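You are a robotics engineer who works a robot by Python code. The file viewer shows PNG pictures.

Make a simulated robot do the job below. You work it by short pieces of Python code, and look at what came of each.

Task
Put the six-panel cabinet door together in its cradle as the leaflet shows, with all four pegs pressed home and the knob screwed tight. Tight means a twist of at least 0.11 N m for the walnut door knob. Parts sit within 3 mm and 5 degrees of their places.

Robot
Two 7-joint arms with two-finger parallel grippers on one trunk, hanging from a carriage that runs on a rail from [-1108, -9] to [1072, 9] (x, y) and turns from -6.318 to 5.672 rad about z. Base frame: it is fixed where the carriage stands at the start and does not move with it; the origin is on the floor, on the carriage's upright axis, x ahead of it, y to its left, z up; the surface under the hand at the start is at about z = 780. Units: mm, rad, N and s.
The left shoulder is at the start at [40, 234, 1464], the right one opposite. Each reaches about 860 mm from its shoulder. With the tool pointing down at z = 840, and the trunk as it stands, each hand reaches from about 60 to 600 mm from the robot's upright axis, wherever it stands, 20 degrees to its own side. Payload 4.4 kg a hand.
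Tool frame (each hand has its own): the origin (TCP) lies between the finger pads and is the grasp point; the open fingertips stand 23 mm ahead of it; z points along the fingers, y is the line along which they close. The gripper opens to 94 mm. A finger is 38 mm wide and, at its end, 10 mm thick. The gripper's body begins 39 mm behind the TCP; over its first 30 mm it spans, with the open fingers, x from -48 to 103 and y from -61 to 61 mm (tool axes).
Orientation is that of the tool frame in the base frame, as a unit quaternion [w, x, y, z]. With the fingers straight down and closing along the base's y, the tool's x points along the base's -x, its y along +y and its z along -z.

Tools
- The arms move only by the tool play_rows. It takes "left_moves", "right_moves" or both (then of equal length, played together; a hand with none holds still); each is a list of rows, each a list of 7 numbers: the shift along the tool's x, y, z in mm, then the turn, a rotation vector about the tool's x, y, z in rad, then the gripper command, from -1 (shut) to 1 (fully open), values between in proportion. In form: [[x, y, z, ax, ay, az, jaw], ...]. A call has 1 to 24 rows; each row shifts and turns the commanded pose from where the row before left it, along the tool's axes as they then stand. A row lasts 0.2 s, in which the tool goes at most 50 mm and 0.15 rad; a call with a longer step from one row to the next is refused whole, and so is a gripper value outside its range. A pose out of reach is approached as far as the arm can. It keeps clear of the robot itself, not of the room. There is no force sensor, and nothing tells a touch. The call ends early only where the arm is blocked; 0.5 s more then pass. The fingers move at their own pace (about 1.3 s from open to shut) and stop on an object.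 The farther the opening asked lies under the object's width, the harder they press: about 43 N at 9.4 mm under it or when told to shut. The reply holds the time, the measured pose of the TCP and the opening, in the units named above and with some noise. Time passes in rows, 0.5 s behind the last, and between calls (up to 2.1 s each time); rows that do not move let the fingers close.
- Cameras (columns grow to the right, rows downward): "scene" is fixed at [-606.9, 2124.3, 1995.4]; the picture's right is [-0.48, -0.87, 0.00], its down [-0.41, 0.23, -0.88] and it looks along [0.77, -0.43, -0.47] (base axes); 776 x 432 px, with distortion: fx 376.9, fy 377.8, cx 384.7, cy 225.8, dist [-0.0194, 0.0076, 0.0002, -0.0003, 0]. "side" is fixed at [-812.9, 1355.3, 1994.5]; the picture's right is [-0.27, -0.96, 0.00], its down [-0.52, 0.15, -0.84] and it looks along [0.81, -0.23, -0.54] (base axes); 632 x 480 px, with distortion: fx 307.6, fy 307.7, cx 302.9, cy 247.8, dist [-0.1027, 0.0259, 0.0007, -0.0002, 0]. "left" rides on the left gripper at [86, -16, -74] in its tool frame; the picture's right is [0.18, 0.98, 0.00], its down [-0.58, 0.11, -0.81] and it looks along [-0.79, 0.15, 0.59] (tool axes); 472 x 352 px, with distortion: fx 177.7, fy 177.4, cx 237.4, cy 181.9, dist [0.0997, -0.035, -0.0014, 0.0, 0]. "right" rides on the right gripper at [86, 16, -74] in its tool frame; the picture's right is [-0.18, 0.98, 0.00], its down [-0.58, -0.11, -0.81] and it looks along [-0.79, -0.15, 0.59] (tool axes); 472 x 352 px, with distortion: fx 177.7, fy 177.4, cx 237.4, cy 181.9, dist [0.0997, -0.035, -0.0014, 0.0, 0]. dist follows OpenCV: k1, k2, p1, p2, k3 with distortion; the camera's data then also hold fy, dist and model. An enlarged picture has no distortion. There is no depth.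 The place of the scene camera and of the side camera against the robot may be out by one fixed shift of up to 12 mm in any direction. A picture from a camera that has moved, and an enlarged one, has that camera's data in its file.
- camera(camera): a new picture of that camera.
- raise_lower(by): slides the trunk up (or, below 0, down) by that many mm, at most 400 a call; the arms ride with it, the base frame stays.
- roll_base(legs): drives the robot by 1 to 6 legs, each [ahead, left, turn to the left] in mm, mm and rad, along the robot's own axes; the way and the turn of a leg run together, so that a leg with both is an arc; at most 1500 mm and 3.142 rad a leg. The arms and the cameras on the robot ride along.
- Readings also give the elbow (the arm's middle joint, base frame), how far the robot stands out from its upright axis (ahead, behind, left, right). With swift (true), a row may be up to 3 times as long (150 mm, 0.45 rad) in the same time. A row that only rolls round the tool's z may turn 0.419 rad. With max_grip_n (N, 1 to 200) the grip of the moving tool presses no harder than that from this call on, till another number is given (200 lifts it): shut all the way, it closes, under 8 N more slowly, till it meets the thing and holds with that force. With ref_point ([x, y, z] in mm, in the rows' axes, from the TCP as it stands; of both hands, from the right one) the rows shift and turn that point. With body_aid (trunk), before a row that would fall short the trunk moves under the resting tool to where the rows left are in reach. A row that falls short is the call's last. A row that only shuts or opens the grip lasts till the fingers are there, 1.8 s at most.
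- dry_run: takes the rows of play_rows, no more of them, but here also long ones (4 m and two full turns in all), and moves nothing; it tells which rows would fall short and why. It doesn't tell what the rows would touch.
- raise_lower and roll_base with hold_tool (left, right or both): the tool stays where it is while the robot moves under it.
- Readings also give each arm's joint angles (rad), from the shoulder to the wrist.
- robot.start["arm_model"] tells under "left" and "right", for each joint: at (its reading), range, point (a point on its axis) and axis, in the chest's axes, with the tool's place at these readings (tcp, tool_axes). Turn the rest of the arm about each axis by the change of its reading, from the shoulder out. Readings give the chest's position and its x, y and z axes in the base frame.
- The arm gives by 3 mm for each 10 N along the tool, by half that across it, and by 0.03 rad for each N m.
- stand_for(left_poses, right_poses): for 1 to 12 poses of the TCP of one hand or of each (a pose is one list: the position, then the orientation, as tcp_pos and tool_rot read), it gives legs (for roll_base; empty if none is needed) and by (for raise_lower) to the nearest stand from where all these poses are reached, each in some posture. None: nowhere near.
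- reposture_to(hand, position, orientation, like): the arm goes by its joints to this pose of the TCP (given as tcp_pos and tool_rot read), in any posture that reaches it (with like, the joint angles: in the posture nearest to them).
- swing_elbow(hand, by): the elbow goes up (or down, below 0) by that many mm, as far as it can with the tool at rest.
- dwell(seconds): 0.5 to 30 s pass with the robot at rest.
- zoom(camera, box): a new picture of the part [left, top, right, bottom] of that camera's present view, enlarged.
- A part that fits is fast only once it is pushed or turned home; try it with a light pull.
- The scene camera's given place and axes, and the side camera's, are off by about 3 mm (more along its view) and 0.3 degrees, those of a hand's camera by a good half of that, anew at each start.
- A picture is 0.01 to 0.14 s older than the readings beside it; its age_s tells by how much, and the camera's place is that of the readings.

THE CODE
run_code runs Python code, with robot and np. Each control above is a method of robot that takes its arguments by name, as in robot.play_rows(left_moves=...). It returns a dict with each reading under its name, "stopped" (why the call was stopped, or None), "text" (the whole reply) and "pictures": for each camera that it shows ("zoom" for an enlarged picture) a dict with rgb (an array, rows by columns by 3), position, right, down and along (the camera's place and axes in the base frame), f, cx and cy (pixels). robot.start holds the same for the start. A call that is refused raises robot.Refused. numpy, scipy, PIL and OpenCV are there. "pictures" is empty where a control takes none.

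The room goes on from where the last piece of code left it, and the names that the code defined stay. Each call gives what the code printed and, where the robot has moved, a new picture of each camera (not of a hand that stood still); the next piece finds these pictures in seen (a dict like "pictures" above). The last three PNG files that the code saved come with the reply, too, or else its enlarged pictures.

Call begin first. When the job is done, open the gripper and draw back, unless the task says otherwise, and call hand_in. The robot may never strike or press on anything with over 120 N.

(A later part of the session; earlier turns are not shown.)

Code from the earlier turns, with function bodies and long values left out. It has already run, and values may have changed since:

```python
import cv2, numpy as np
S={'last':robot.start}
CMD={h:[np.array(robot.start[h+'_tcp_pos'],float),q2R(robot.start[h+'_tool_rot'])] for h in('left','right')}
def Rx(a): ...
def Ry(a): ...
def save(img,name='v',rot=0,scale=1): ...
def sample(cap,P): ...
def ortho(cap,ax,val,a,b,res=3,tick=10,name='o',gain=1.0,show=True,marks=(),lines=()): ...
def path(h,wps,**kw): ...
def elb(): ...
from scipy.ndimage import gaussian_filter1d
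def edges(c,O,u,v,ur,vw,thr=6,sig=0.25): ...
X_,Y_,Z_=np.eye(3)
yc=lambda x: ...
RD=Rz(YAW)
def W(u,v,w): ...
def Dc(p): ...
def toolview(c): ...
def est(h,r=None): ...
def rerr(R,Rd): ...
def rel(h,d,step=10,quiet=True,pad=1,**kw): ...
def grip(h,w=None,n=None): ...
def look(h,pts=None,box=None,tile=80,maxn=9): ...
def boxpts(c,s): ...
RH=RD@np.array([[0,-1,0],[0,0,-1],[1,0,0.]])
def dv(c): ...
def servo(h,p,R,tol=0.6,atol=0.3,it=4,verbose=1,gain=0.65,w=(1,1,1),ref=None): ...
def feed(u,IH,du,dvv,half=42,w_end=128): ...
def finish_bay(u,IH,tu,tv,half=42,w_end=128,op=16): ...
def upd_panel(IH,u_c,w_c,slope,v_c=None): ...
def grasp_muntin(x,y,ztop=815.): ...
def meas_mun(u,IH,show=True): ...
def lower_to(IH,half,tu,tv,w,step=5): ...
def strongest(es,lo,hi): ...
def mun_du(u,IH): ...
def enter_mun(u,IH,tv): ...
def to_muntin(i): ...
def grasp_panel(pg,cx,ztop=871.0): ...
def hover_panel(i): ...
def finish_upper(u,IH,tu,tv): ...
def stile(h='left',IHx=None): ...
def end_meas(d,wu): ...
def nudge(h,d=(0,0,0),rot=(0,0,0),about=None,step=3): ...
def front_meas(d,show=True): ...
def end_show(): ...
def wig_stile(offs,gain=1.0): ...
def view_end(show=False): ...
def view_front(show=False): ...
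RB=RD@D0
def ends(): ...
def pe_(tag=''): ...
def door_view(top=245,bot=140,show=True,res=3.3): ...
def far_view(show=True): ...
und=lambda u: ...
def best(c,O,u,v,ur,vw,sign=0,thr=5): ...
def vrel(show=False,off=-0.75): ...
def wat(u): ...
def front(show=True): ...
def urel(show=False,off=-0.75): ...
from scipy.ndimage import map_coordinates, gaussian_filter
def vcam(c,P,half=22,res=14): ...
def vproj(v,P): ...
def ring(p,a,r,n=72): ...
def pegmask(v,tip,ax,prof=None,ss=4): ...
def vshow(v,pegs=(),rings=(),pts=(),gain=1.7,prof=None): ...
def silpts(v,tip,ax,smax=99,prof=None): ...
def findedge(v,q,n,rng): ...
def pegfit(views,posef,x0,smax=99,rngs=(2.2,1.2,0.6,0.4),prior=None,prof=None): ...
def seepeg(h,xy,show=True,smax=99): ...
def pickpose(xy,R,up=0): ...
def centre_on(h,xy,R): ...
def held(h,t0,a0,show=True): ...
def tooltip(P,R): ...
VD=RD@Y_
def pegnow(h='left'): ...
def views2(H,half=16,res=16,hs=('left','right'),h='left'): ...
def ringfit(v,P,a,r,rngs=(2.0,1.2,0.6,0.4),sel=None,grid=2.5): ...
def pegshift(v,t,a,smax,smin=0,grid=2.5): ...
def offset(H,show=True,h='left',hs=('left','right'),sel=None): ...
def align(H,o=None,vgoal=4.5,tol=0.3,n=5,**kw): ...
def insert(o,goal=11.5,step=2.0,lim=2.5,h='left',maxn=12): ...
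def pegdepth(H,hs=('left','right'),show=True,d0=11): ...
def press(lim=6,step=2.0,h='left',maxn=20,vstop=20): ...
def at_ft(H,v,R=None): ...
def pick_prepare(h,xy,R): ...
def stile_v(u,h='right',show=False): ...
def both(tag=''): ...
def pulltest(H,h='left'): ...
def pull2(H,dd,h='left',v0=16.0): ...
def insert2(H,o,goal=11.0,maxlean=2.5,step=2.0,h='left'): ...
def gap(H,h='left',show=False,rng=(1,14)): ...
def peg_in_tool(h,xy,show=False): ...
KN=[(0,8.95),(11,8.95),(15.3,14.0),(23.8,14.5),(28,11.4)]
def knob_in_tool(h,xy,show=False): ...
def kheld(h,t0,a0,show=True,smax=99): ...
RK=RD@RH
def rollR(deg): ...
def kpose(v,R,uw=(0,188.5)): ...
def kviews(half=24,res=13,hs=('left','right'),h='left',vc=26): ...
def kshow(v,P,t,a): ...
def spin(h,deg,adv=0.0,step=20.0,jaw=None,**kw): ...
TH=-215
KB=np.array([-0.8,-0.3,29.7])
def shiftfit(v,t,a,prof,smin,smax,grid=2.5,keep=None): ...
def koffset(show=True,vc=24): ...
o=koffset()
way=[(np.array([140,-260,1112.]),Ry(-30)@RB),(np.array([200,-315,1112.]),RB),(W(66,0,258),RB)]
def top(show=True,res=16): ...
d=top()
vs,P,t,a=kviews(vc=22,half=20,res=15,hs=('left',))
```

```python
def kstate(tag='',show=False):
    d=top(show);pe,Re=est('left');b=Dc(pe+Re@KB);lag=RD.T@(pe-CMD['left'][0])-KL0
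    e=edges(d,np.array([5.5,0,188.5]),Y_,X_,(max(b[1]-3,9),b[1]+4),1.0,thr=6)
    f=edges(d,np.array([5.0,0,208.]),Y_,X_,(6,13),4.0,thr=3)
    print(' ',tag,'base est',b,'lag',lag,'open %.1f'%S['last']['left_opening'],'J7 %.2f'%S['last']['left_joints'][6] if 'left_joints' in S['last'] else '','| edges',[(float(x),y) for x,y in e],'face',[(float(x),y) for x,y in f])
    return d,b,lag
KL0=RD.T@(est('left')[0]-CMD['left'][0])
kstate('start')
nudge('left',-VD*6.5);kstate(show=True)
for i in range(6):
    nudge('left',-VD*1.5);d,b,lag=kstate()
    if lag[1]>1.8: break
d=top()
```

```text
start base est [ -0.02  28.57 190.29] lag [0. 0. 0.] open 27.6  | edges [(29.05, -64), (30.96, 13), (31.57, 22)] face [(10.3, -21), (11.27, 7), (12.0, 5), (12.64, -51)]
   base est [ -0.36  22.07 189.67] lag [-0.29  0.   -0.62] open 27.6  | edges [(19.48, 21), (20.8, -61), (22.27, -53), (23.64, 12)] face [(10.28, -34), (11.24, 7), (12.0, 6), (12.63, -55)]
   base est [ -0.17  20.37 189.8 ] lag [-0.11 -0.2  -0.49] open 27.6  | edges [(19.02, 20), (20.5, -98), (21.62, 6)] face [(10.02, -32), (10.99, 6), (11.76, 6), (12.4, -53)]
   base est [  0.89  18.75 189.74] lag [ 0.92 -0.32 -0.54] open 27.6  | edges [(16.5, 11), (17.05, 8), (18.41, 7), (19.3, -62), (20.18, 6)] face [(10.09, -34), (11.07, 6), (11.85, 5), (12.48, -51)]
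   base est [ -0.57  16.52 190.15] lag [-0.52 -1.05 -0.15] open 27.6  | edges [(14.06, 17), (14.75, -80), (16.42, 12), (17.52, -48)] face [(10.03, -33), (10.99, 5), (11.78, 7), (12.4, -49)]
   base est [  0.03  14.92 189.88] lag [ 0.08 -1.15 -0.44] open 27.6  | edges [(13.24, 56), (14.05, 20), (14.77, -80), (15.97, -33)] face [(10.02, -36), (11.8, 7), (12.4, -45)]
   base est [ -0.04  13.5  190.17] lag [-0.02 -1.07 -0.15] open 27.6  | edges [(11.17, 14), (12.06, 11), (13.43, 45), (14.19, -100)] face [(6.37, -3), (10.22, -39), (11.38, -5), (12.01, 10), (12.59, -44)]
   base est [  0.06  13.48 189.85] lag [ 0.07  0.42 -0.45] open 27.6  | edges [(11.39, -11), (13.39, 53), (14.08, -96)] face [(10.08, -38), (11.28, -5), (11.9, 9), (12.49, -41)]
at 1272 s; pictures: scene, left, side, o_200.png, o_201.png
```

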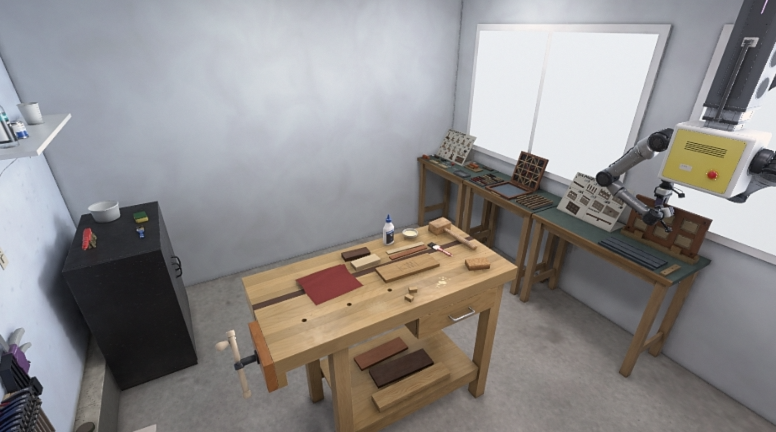

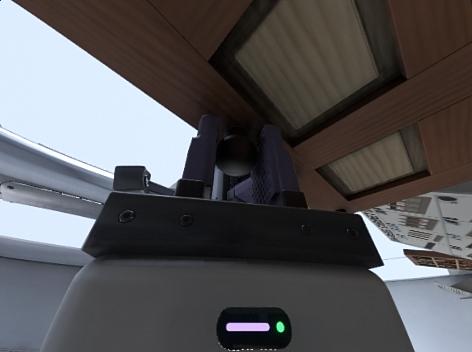

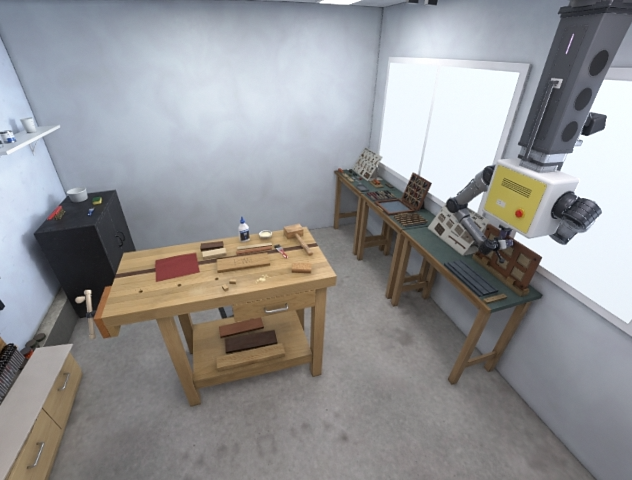

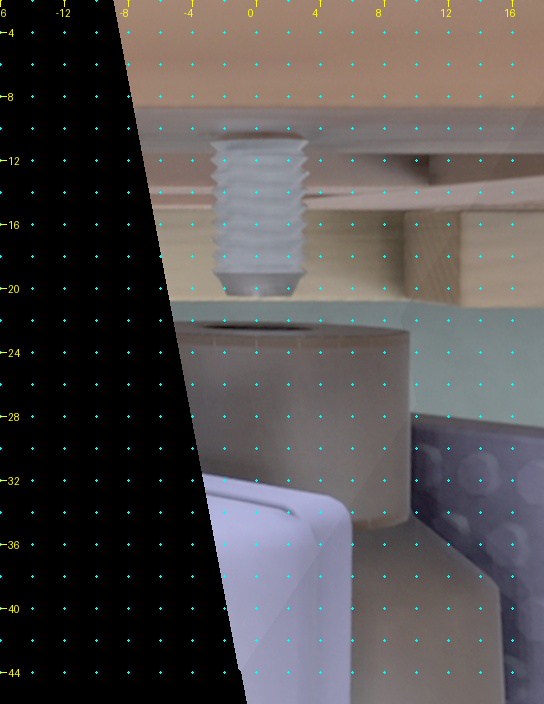

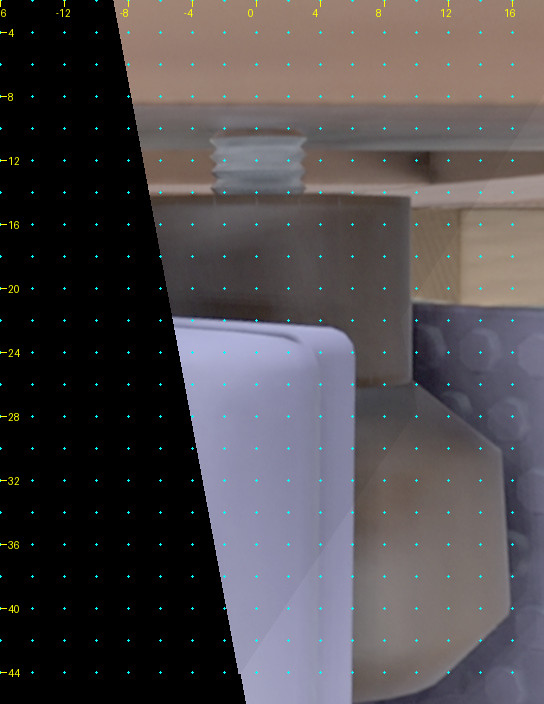

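```python
print([k for k in S['last'] if 'joint' in k])
def gapnow(show=False):
    d=top(show)
    f=best(d,[5.0,0,208.],Y_,X_,(7.5,11.2),4.0,-1,thr=3)
    e=best(d,[6.0,0,188.5],Y_,X_,(f-0.3,f+6),1.5,-1,thr=3)
    return e-f,f
def krep(tag='',show=False):
    g,f=gapnow(show);pe,Re=est('left');lag=RD.T@(pe-CMD['left'][0])-KL0
    J=[S['last'][k] for k in S['last'] if 'left' in k and 'joint' in k and 'allow' not in k][0]
    print(' ',tag,'th %d gap %.2f face %.2f'%(TH,g,f),'tcp',Dc(pe),'lag',lag,'rot',RD.T@rerr(Re,CMD['left'][1]),'open %.1f J7 %.2f'%(S['last']['left_opening'],J[6]))
    return g
grip('left',n=10);krep('start')
for i in range(3):
    if not spin('left',100,adv=0.3,step=14): break
    TH+=100;krep('turn',show=(i==2))
```

```text
['left_joint angles', 'right_joint angles', "left joints allow a turn about the tool's z of"]
left opening 27.8
  start th -215 gap 4.01 face 10.08 tcp [ -0.44  43.18 189.08] lag [ 0.11  0.41 -0.45] rot [ 0.17 -0.25  0.22] open 27.8 J7 2.57
  turn th -115 gap 3.76 face 10.18 tcp [ -0.37  43.4  188.93] lag [ 0.18  0.94 -0.59] rot [ 0.2  -0.15  0.05] open 27.8 J7 0.83
  turn th -15 gap 3.50 face 10.27 tcp [ -1.67  43.71 189.82] lag [-1.13  1.55  0.29] rot [ 0.11 -0.2   0.16] open 27.8 J7 -0.90
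  turn th 85 gap 3.17 face 10.14 tcp [ -1.21  43.3  189.72] lag [-0.67  1.43  0.2 ] rot [0.13 0.   0.14] open 27.8 J7 -2.63
at 1279 s; pictures: scene, left, side, o_202.png
```

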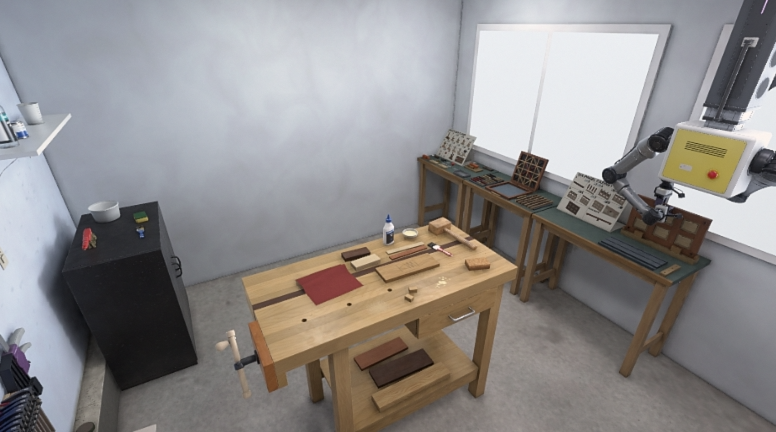

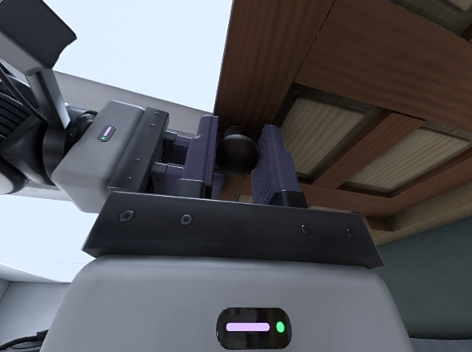

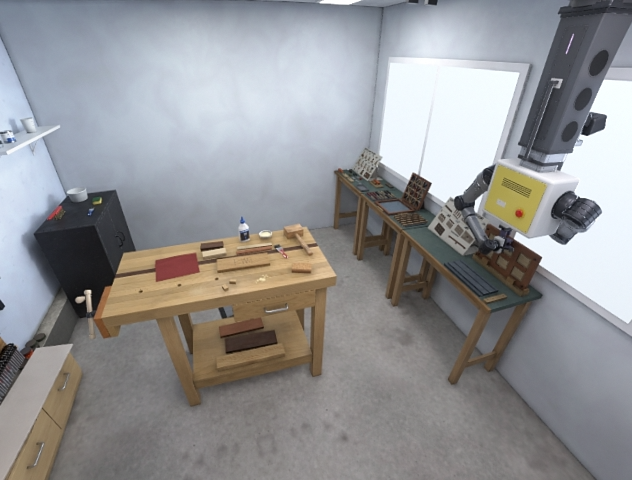

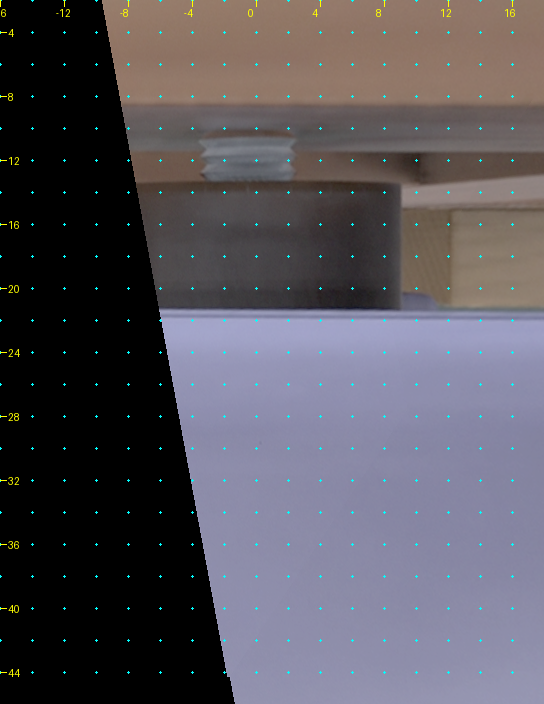

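```python
def rewind(deg=300,n=10,back=0.0):
    global TH
    if back: nudge('left',VD*back)
    grip('left',37)
    ok=spin('left',-deg,step=22);TH-=deg
    grip('left',n=n);return ok
def stroke(deg=300,parts=1,step=16):
    global TH
    for i in range(parts):
        if not spin('left',deg/parts,adv=deg/parts/360,step=step): return None
        TH+=deg/parts;g=krep('turn')
    return g
rewind(back=2.0);g0=krep('regrip')
for k in range(3):
    g=stroke()
    if g is None or g0-g<0.5 or k==2: break
    rewind();g0=krep('regrip')
d=top()
```

```text
left opening 36.9
left opening 27.7
  regrip th -215 gap 3.17 face 10.41 tcp [ -1.09  44.79 190.43] lag [-0.55  0.92  0.91] rot [0.02 0.26 0.08] open 27.7 J7 2.58
Traceback (most recent call last):
  File "code181", line 5, in gapnow
    e=best(d,[6.0,0,188.5],Y_,X_,(f-0.3,f+6),1.5,-1,thr=3)
  File "code109", line 2, in best
    e=[x for x in edges(c,np.array(O,float),u,v,ur,vw,thr=thr) if sign==0 or np.sign(x[1])==sign]
                  ~~~~~^^^^^^^^^^^^^^^^^^^^^^^^^^^^^^^^^^^^^^^
  File "code23", line 10, in edges
    t,pr=profile(c,O,u,v,ur,vw);g=gaussian_filter1d(pr,sig*10,axis=0,order=1)*10;m=np.linalg.norm(g,axis=1)/1.73
         ~~~~~~~^^^^^^^^^^^^^^^
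  File "code23", line 6, in profile
    t=np.arange(ur[0],ur[1],1/res);s=np.linspace(-vw,vw,max(3,int(vw*4)))
ValueError: arange: cannot compute length
at 1289 s; pictures: scene, side, 3252_zoom.png, 3255_zoom.png, 3256_zoom.png
```

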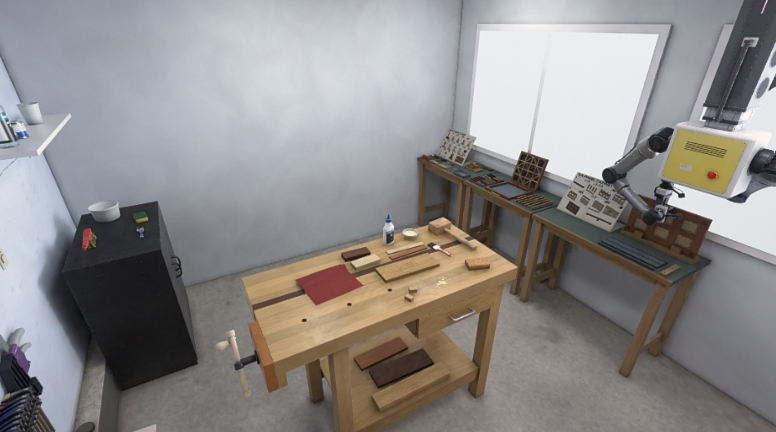

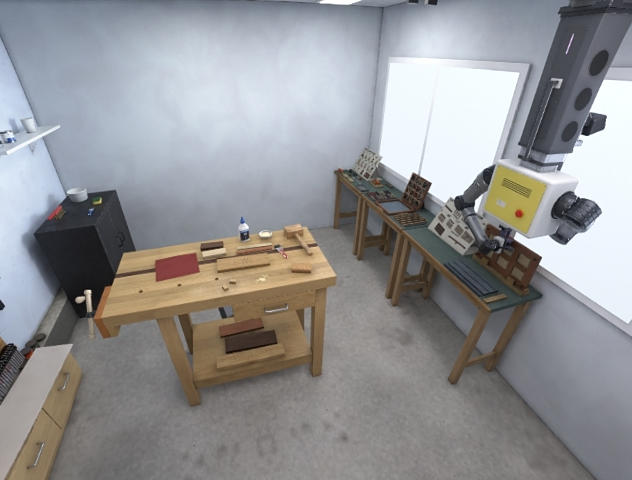

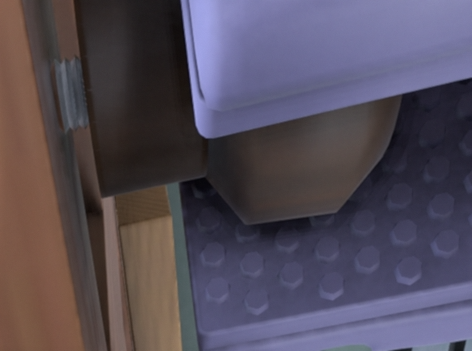

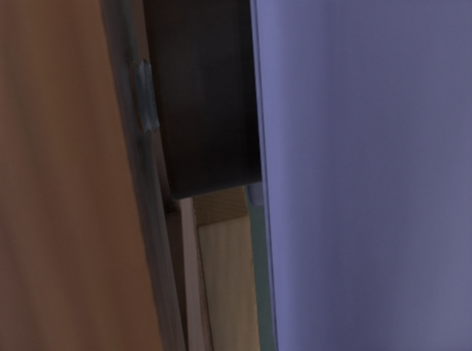

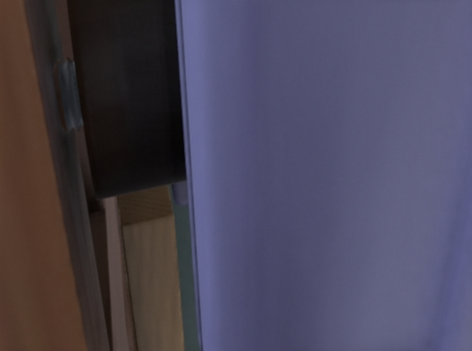

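```python
def gapnow(show=False):
    d=top(show)
    f=best(d,[5.0,0,208.],Y_,X_,(6.5,12.4),4.0,-1,thr=3)
    if not np.isfinite(f): return np.nan,np.nan
    e=best(d,[6.0,0,188.5],Y_,X_,(f-1.0,f+5),1.5,-1,thr=3)
    return e-f,f
krep('now',show=True);print(Dc(est('right')[0]),RD.T@(est('right')[0]-CMD['right'][0]))
```

```text
now th 85 gap 2.19 face 11.49 tcp [ -0.67  45.57 189.78] lag [-0.14  2.53  0.26] rot [-0.23 -0.1   0.15] open 27.7 J7 -2.63
[ 66.14   0.47 210.41] [-1.19  1.51  0.89]
at 1289 s; pictures: o_203.png
```

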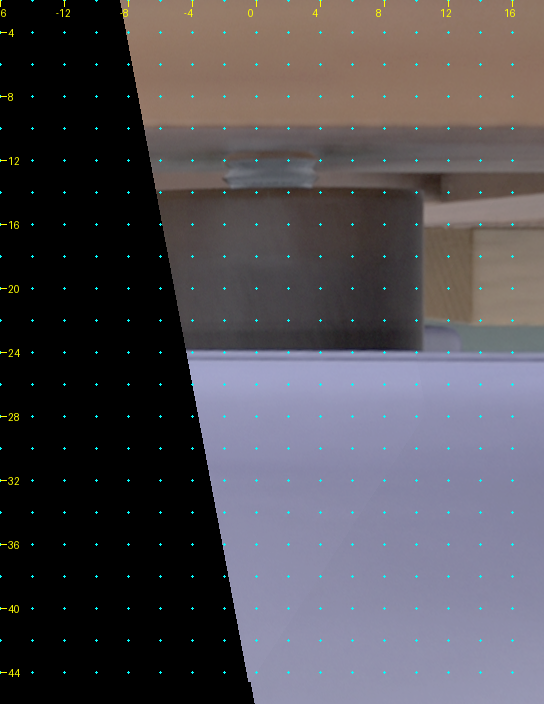

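```python
for k in range(2):
    rewind();g0=krep('regrip')
    g=stroke(parts=2)
    if g is None or not (g0-g>0.4): break
d=top()
```

```text
left opening 36.9
left opening 27.9
  regrip th -215 gap 2.24 face 11.35 tcp [ -1.07  46.08 189.47] lag [-0.54  3.05 -0.06] rot [0.18 0.17 0.08] open 27.9 J7 2.57
  turn th -65 gap 1.95 face 12.05 tcp [ -0.68  46.46 189.68] lag [-0.15  3.84  0.16] rot [ 0.16 -0.08 -0.03] open 27.9 J7 -0.03
  turn th 85 gap 1.31 face 11.26 tcp [ -1.03  44.78 189.27] lag [-0.5   2.59 -0.26] rot [-0.04 -0.08  0.23] open 27.9 J7 -2.63
left opening 36.6
left opening 27.8
  regrip th -215 gap 1.28 face 11.26 tcp [ -0.51  44.84 189.67] lag [0.01 2.64 0.15] rot [ 0.02  0.18 -0.11] open 27.8 J7 2.57
  turn th -65 gap -0.58 face 10.74 tcp [ -1.95  45.32 189.19] lag [-1.43  3.54 -0.34] rot [ 0.03 -0.05 -0.09] open 27.8 J7 -0.03
  turn th 85 gap -0.61 face 11.20 tcp [  0.13  45.15 189.45] lag [ 0.65  3.79 -0.07] rot [0.05 0.02 0.03] open 27.8 J7 -2.63
at 1311 s; pictures: scene, side, o_204.png
```

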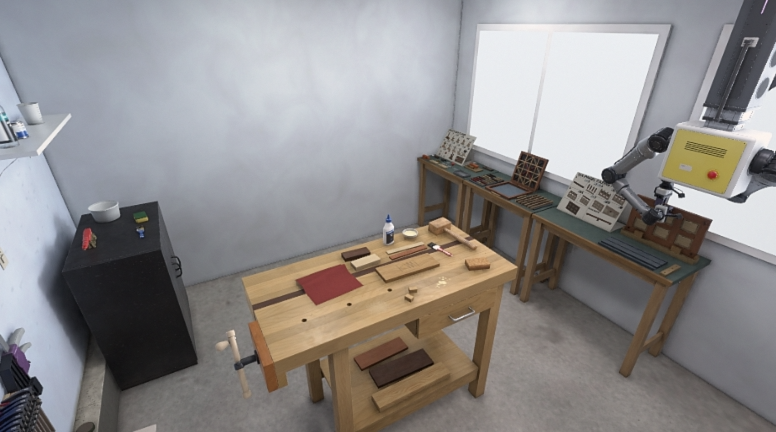

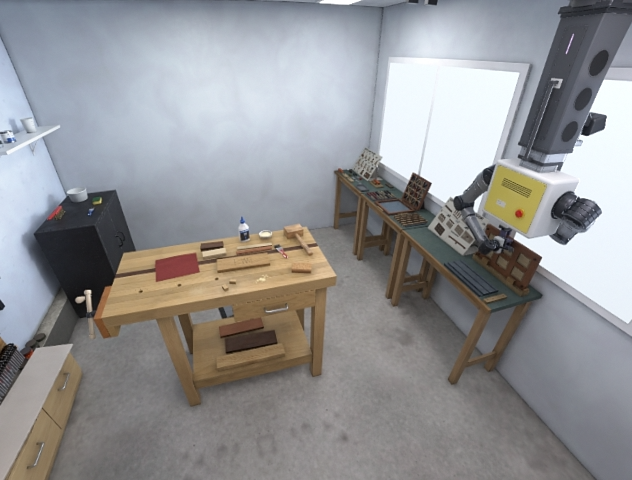

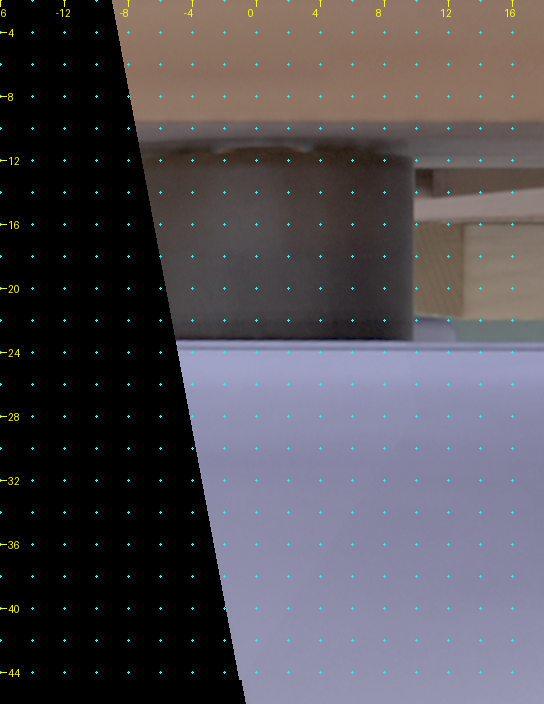

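```python
def unwrap_neck(d,f):
    ph=np.radians(np.arange(-70,70,0.25));s=np.arange(1.5,9,1/16)
    u0=0.3
    P=np.stack([u0+9*np.sin(ph[None,:]-0.23)+0*s[:,None],f+s[:,None]+0*ph[None,:],188.5+9*np.cos(ph[None,:]-0.23)+0*s[:,None]],-1)
    return sample(d,P).astype(float)
def enh(im,s1=1.5,s2=14,g=25):
    y=im.mean(2);h=(gaussian_filter(y,s1)-gaussian_filter(y,s2))/(gaussian_filter(y,s2)+6)
    return np.clip(128+128*g*h/2,0,255).astype(np.uint8)
def knobface(n=3):
    ims=[]
    for i in range(n):
        pe,Re=est('left');c=look('left',boxpts(pe+Re@np.array([0,0,15.]),[14,14,12]),tile=80,maxn=1);tv=toolview(c)
        ims.append(vcam(tv,np.array([0,0,13.]),19,15)['img'].astype(float))
    return np.mean(ims,0)
rewind();krep('regrip')
A=knobface();d=top(False);N=unwrap_neck(d,11.2)
save(np.hstack([(255*(A/255)**0.5).astype(np.uint8),np.dstack([enh(A)]*3)]),'face')
save(np.vstack([(255*(N/255)**0.5).astype(np.uint8),np.dstack([enh(N,3,20)]*3)]),'neck')
```

```text
left opening 36.7
left opening 27.4
  regrip th -215 gap -0.58 face 11.03 tcp [ -0.59  45.1  189.74] lag [-0.07  3.73  0.21] rot [0.34 0.17 0.02] open 27.4 J7 2.58
at 1317 s; pictures: scene, left, side, face_205.png, neck_206.png
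```

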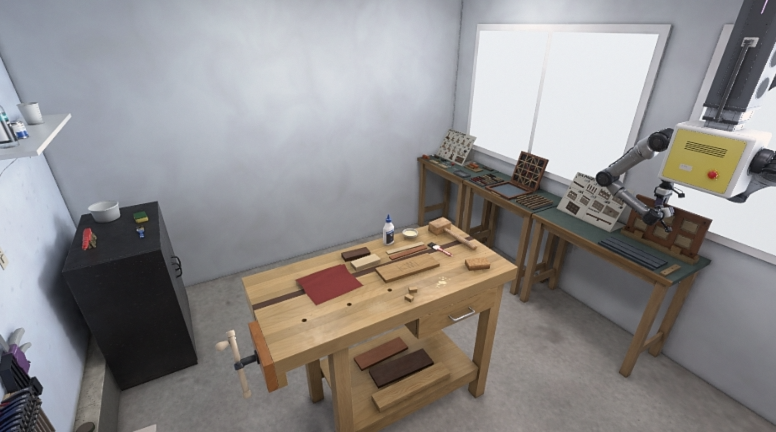

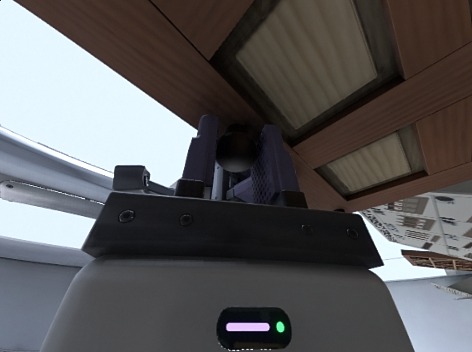

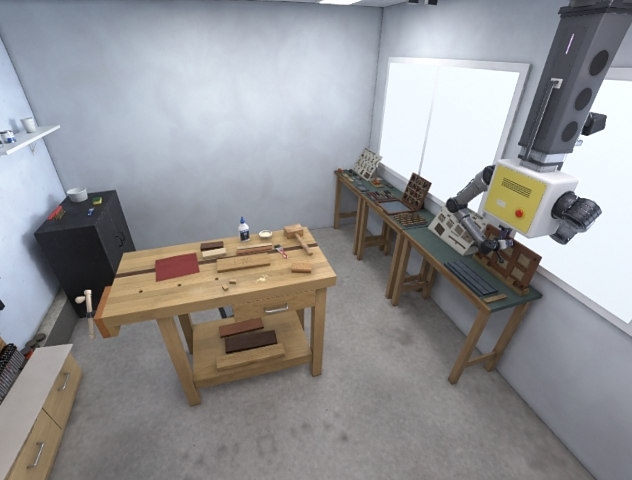

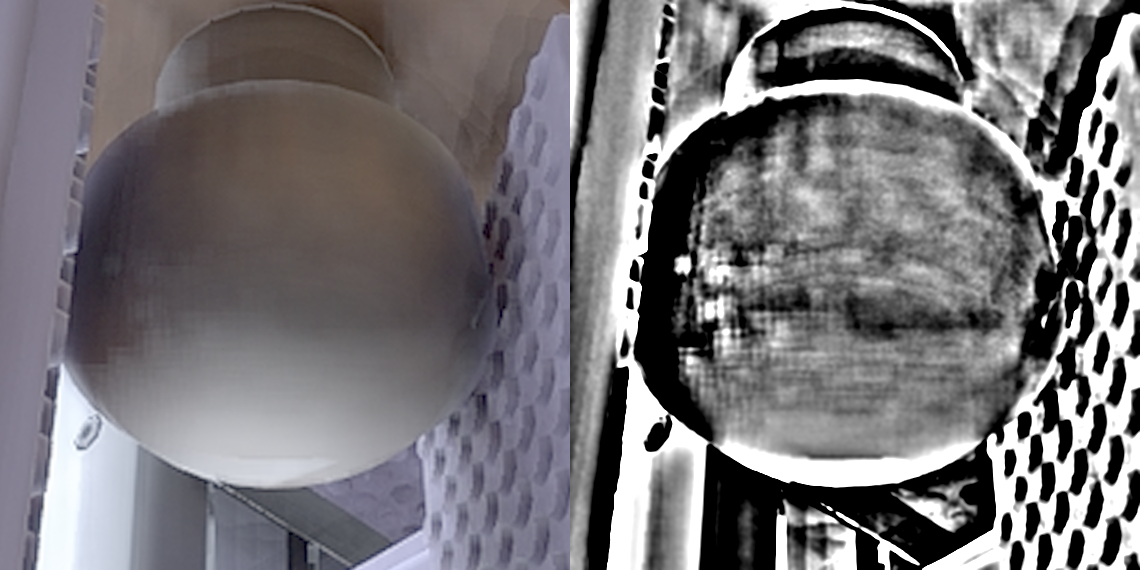

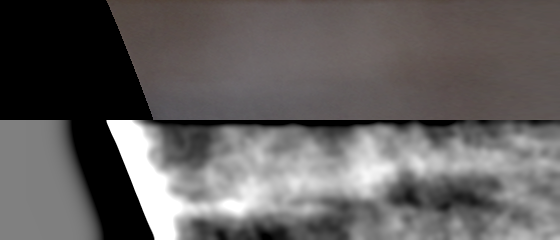

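```python
def flank(n=1,zb=33.5):
    out=[]
    for i in range(n):
        pe,Re=est('left');c=look('left',boxpts(pe+Re@np.array([6,0,15.]),[10,12,10]),tile=80,maxn=1);tv=toolview(c)
        ph=np.radians(np.arange(-50,50,0.25));s=np.arange(17.0,26.5,1/8);r=np.interp(s,[p[0] for p in KN[2:]],[p[1] for p in KN[2:]])
        P=np.stack([r[:,None]*np.cos(ph-0.18)[None,:],-0.3+r[:,None]*np.sin(ph-0.18)[None,:],zb-s[:,None]+0*ph[None,:]],-1)
        out.append(sample(tv,P).astype(float))
    return np.mean(out,0)
def prof1(F):
    y=np.log(F.mean(2)+4).mean(0);return gaussian_filter1d(y,2)-gaussian_filter1d(y,20,mode='nearest')
def waterfall(Fs,name='wf'):
    rows=[]
    for th,F in Fs:
        p=prof1(F);im=np.repeat(np.clip(128+p*3500,0,255)[None,:],26,0).astype(np.uint8)
        g=cv2.resize((255*(F/F.mean()*0.4).clip(0,1)).astype(np.uint8),(400,26),interpolation=cv2.INTER_AREA)
        im=np.hstack([np.dstack([im]*3),g]).copy();cv2.putText(im,'%d'%th,(2,18),0,0.5,(255,255,0),1);rows.append(im)
    save(np.vstack(rows),name)
Fs=[(TH,flank())]
for i in range(15):
    if not spin('left',20,adv=0.0,step=10): break
    TH+=20;Fs.append((TH,flank()))
    if i%5==4: krep('turn')
waterfall(Fs);d=top()
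```

```text
turn th -115 gap -0.61 face 11.21 tcp [  0.61  45.33 189.97] lag [1.12 3.96 0.45] rot [0.06 0.15 0.1 ] open 27.4 J7 0.84
  turn th -15 gap -0.59 face 10.72 tcp [ -0.93  44.13 189.74] lag [-0.41  2.76  0.22] rot [ 0.06  0.09 -0.08] open 27.4 J7 -0.90
  turn th 85 gap -0.49 face 11.13 tcp [ -1.2   45.03 189.64] lag [-0.68  3.67  0.12] rot [-0.03  0.1   0.18] open 27.8 J7 -2.63
at 1329 s; pictures: scene, left, side, wf_207.png, o_208.png
```

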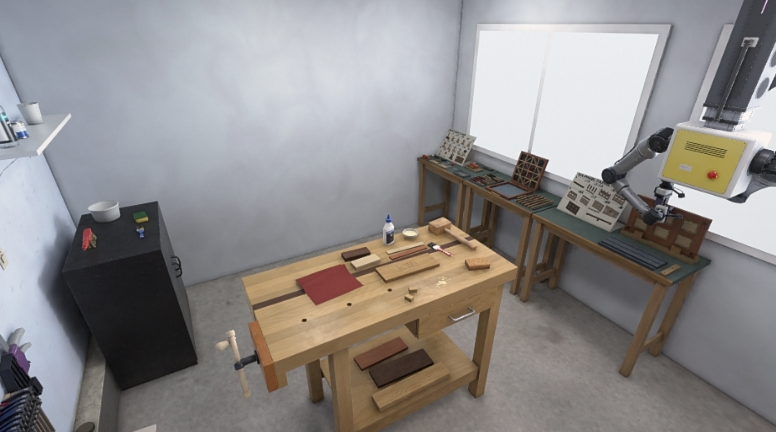

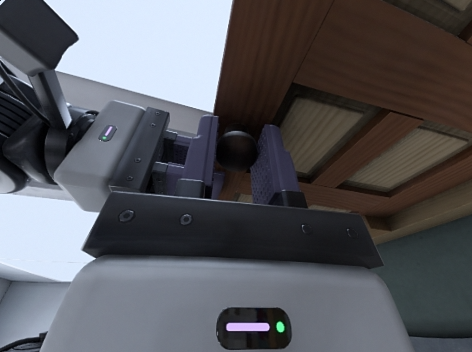

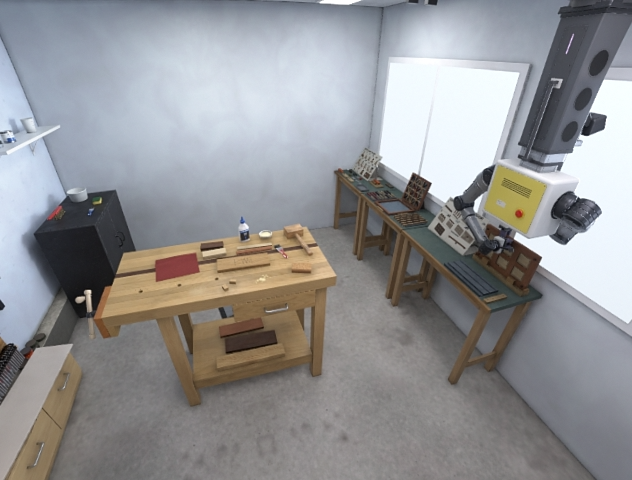

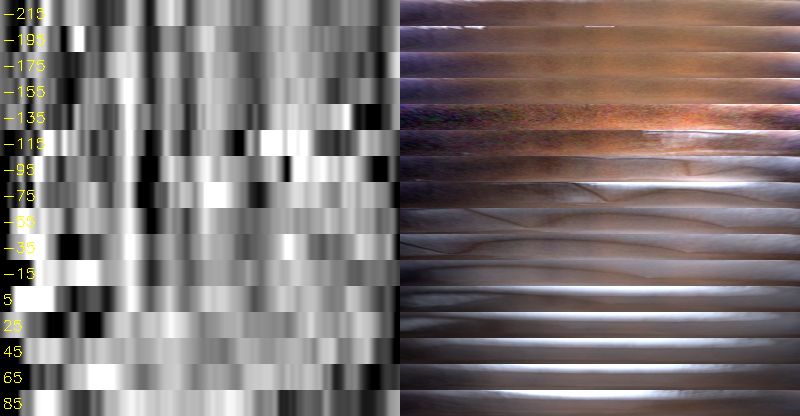

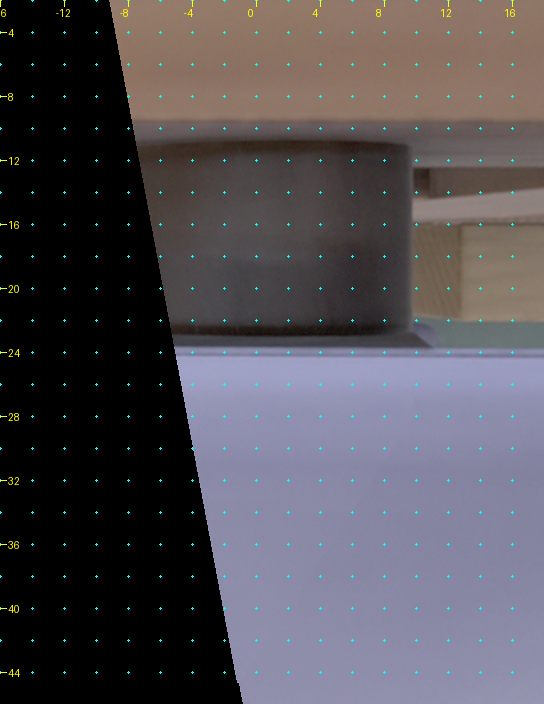

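```python
grip('left',37)
spin('left',-85,step=22);TH-=85
nudge('left',-VD*5.0)
def vpos():
    pe,Re=est('left');return Dc(pe)[1],(RD.T@(pe-CMD['left'][0]))[1]
def kz():
    """knob base z in tool frame from the hand camera (assuming on axis)"""
    pe,Re=est('left');c=look('left',boxpts(pe+Re@np.array([0,0,15.]),[16,16,14]),tile=80,maxn=1);tv=toolview(c);return tv
# free baseline while moving outward
for i in range(2):
    nudge('left',VD*1.0);print('free',np.round(vpos(),2))
grip('left',n=10);print('gripped',np.round(vpos(),2))
for i in range(7):
    nudge('left',VD*1.5);g,f=gapnow();print('pull',np.round(vpos(),2),'face %.2f'%f,'open',S['last']['left_opening'])
    if vpos()[0]>50: break
grip('left',37);print('released',np.round(vpos(),2))
```

```text
left opening 36.7
free [41.52  4.45]
free [42.56  4.49]
left opening 27.4
gripped [43.13  5.06]
pull [43.2   3.63] face 12.03 open 27.4
pull [43.7   2.63] face 8.71 open 27.4
pull [45.1   2.53] face 8.61 open 27.4
pull [45.8   1.73] face 9.91 open 27.4
pull [47.2   1.63] face 9.92 open 27.4
pull [48.53  1.46] face 9.82 open 27.4
pull [49.56  0.99] face 9.77 open 27.4
left opening 37.5
released [54.05  5.48]
at 1339 s; pictures: scene, left, side, 3406_zoom.png, 3409_zoom.png, 3410_zoom.png
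```

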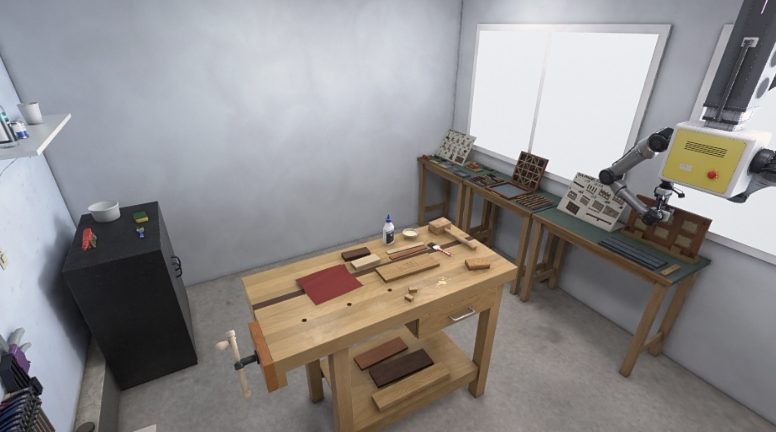

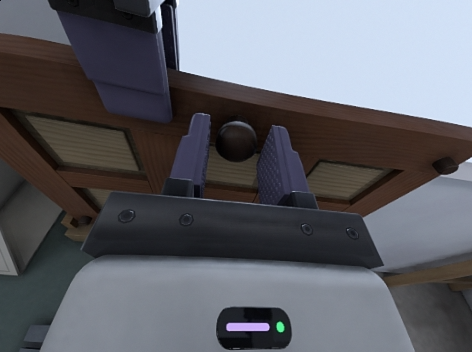

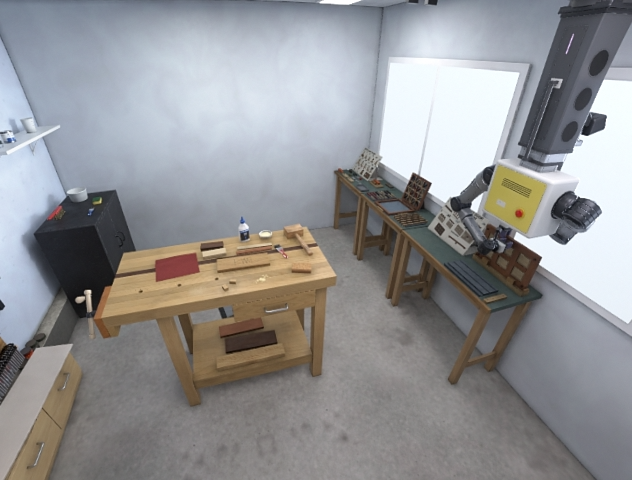

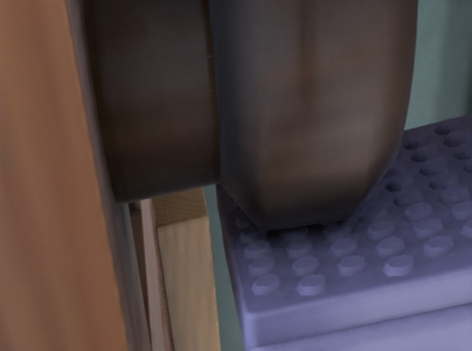

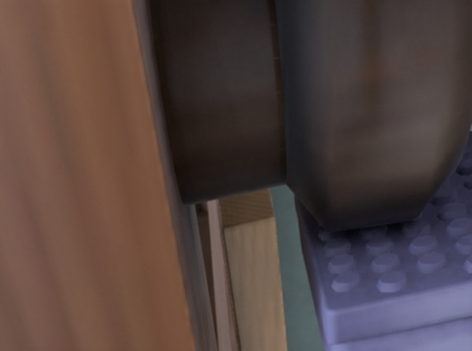

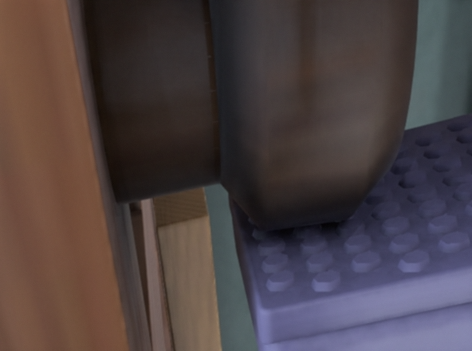

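```python
spin('left',-70,step=22);TH-=70
nudge('left',-VD*11,step=4);print(np.round(vpos(),2),Dc(est('left')[0]))
def nk():
    ims=[]
    for i in range(2):
        d=top(False);ims.append(ortho(d,2,197,(-8,18),(8,42),res=16,tick=100,show=False).astype(float))
    return np.mean(ims,0)
zb=vpos()[0]-11.2
Fs=[(TH,flank(2,zb))]
grip('left',n=15);Fs.append((TH,flank(2,zb)))
for i in range(8):
    if not spin('left',8,step=4): break
    TH+=8;Fs.append((TH,flank(2,zb)));pe,Re=est('left');print(TH,'rot lag',RD.T@rerr(Re,CMD['left'][1]),S['last']['left_opening'])
grip('left',37);pe,Re=est('left');print('released',RD.T@rerr(Re,CMD['left'][1]));Fs.append((TH,flank(2,zb)))
waterfall(Fs)
```

```text
[42.57  5.  ] [ -1.03  42.57 189.37]
left opening 27.8
-62.0 rot lag [0.2  0.28 0.06] 27.5
-54.0 rot lag [0.1  0.32 0.18] 27.0
-46.0 rot lag [0.11 0.2  0.14] 27.0
-38.0 rot lag [0.24 0.69 0.24] 27.6
-30.0 rot lag [0.05 0.5  0.22] 27.9
-22.0 rot lag [0.07 0.2  0.3 ] 27.4
-14.0 rot lag [ 0.29  0.21 -0.02] 27.1
-6.0 rot lag [-0.12  0.28  0.03] 27.4
left opening 37.6
released [-0.07  0.32 -0.03]
at 1350 s; pictures: scene, left, side, wf_209.png
```

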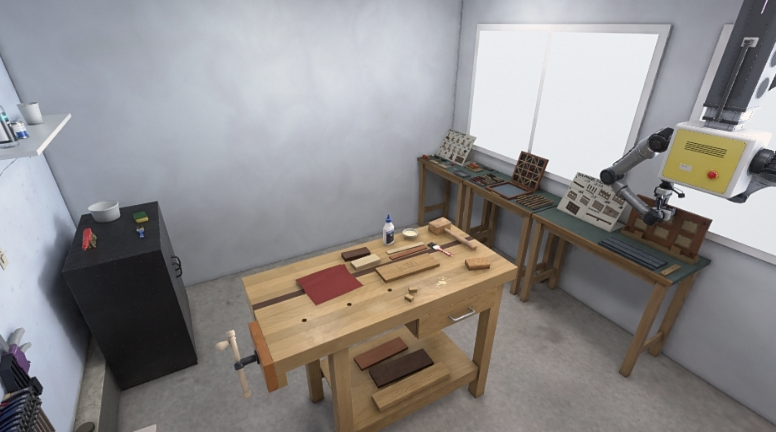

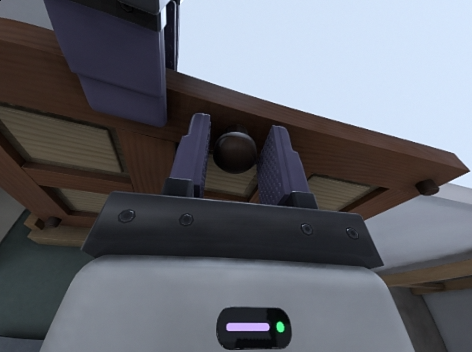

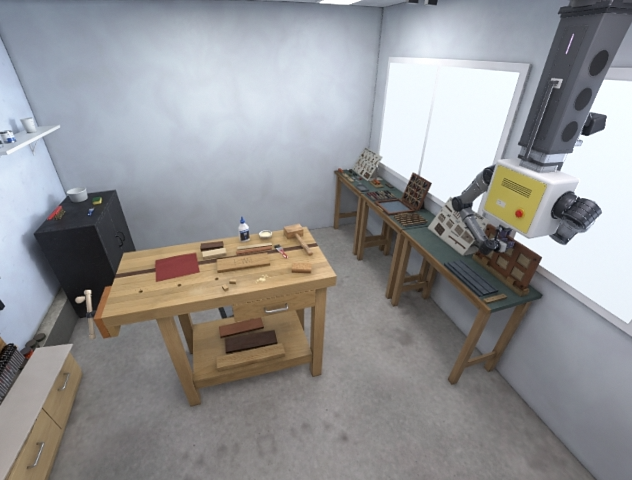

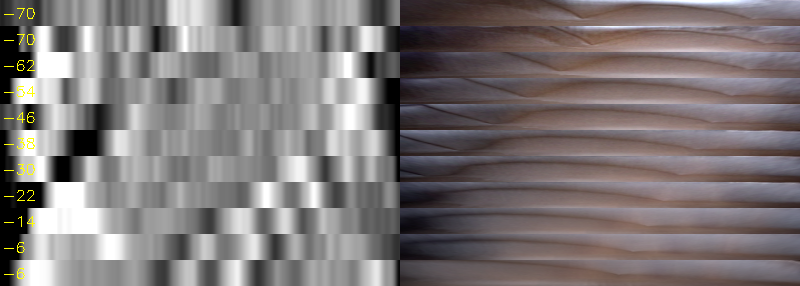

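```python
rel('left',VD*45,step=10)
spin('left',-TH,step=10);TH=0
grip('left',94,n=200)
print('right lag',RD.T@(est('right')[0]-CMD['right'][0]))
grip('right',60)
rel('right',(0,0,48),step=12)
ok=path('left',[(np.array([318,-150,1040.]),RK),(np.array([305,-90,1050.]),Ry(-10)@Rx(3)@RH)],step=25)
okr=path('right',[(W(40,14,258),RB)],step=20)
c=look('right',boxpts(W(0,22,189),[25,20,10]),tile=80,maxn=2);dR=dv(c)
c=look('left',boxpts(W(0,0,150),[212,12,62]),tile=85,maxn=14);d=dv(c);print(d['pos'])
ortho(d,1,11,(215,-215),(225,60),res=3.3,gain=1.6)
```

```text
left opening 93.7
right lag [-1.1   2.53  0.59]
right opening 59.9
left t 1358.2 p [ 305.2  -86.1 1052.6] err [0.2 3.9 2.6] rot err(deg) [0.02 0.14 0.18] open 93.7 J [-0.18  0.77 -1.68  1.99 -1.73 -1.73 -1.41] stop None
right t 1359.1 p [ 354.8 -298.9 1108.8] err [0.57 0.86 0.3 ] rot err(deg) [ 0.    0.   -0.03] open 59.9 J [ 0.9  -0.29 -1.56  1.43  0.9  -1.67  0.11] stop None
[ -8.44 297.96 290.97]
at 1359 s; pictures: scene, right, left, side, o_210.png
```

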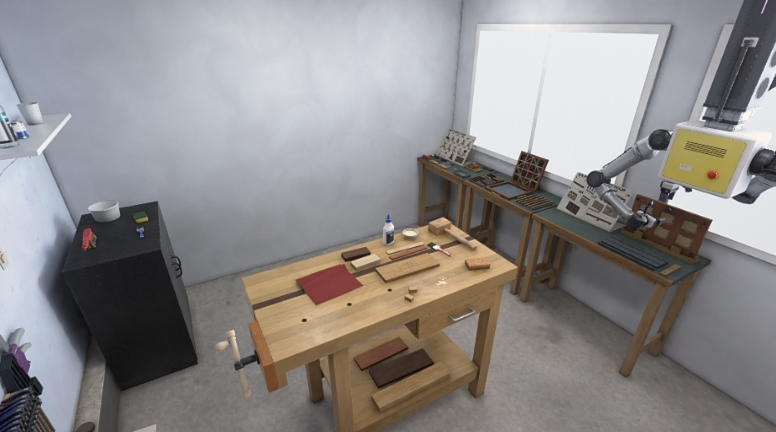

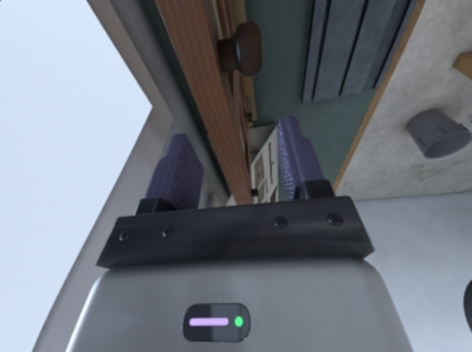

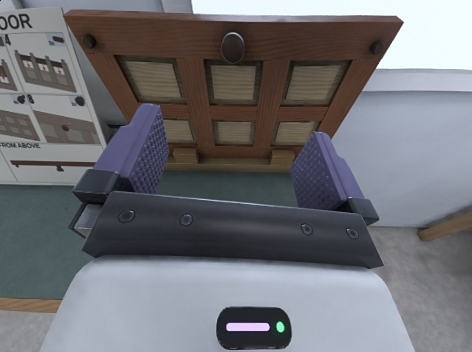

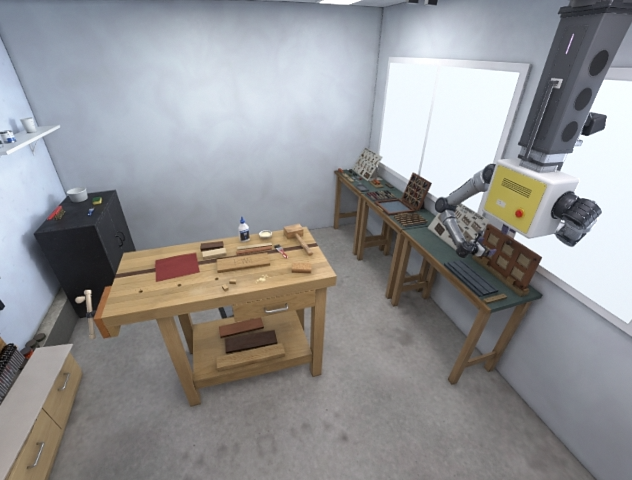

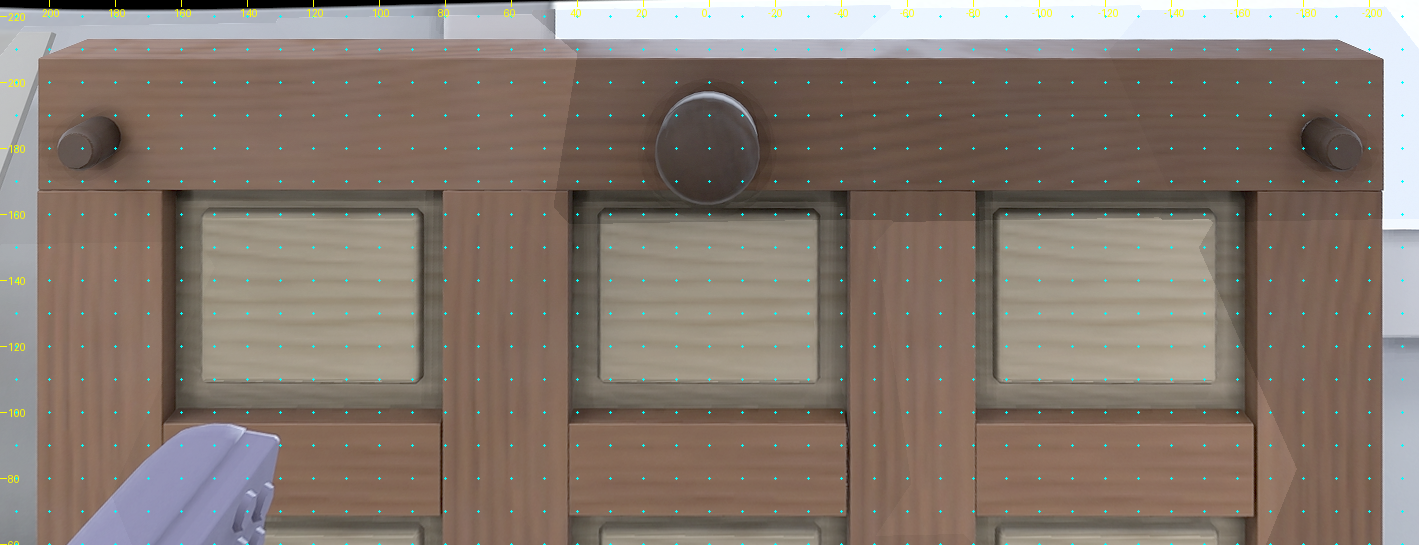

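```python
ok=path('left',[(np.array([305,-85,935.]),Ry(-10)@Rx(3)@RH)],step=30,quiet=True)
c=look('left',boxpts(W(0,0,30),[220,12,72]),tile=85,maxn=14);d=dv(c)
ortho(d,1,11,(220,-220),(110,-50),res=3.2,gain=1.6)
ims=[vshow(vcam(dR,np.array([0,22,188.5]),22,10),gain=1.9)]
ok=path('left',[(np.array([400,-110,980.]),Rx(10)@RH)],step=30,quiet=True)
# lower pegs from above, grazing the front face
for uu,H in ((100,(184,-16)),(-205,(-184.5,-16))):
    okr=path('right',[(W(uu,8,258),RB)],step=35,quiet=True)
    P=W(H[0],16,H[1]);c=look('right',boxpts(P,[10,12,8]),tile=78,maxn=1);ims.append(vshow(vcam(c,P,22,10),gain=1.9))
save(np.hstack(ims),'graze')
```

```text
DRY 1 rows: right hand would fall short: row 1 (row 1: joint 2 at its end (1 is at the shoulder); short by 20.0 mm and 0.0 rad; no clear posture reaches the last pose from here; it does with the tool turned by [0.192, -0.192, 0.0] rad about the base axes; with body_aid the robot looks for a place from which the rows are in reach)
at 1364 s; pictures: scene, right, left, side, o_211.png, graze_212.png
```

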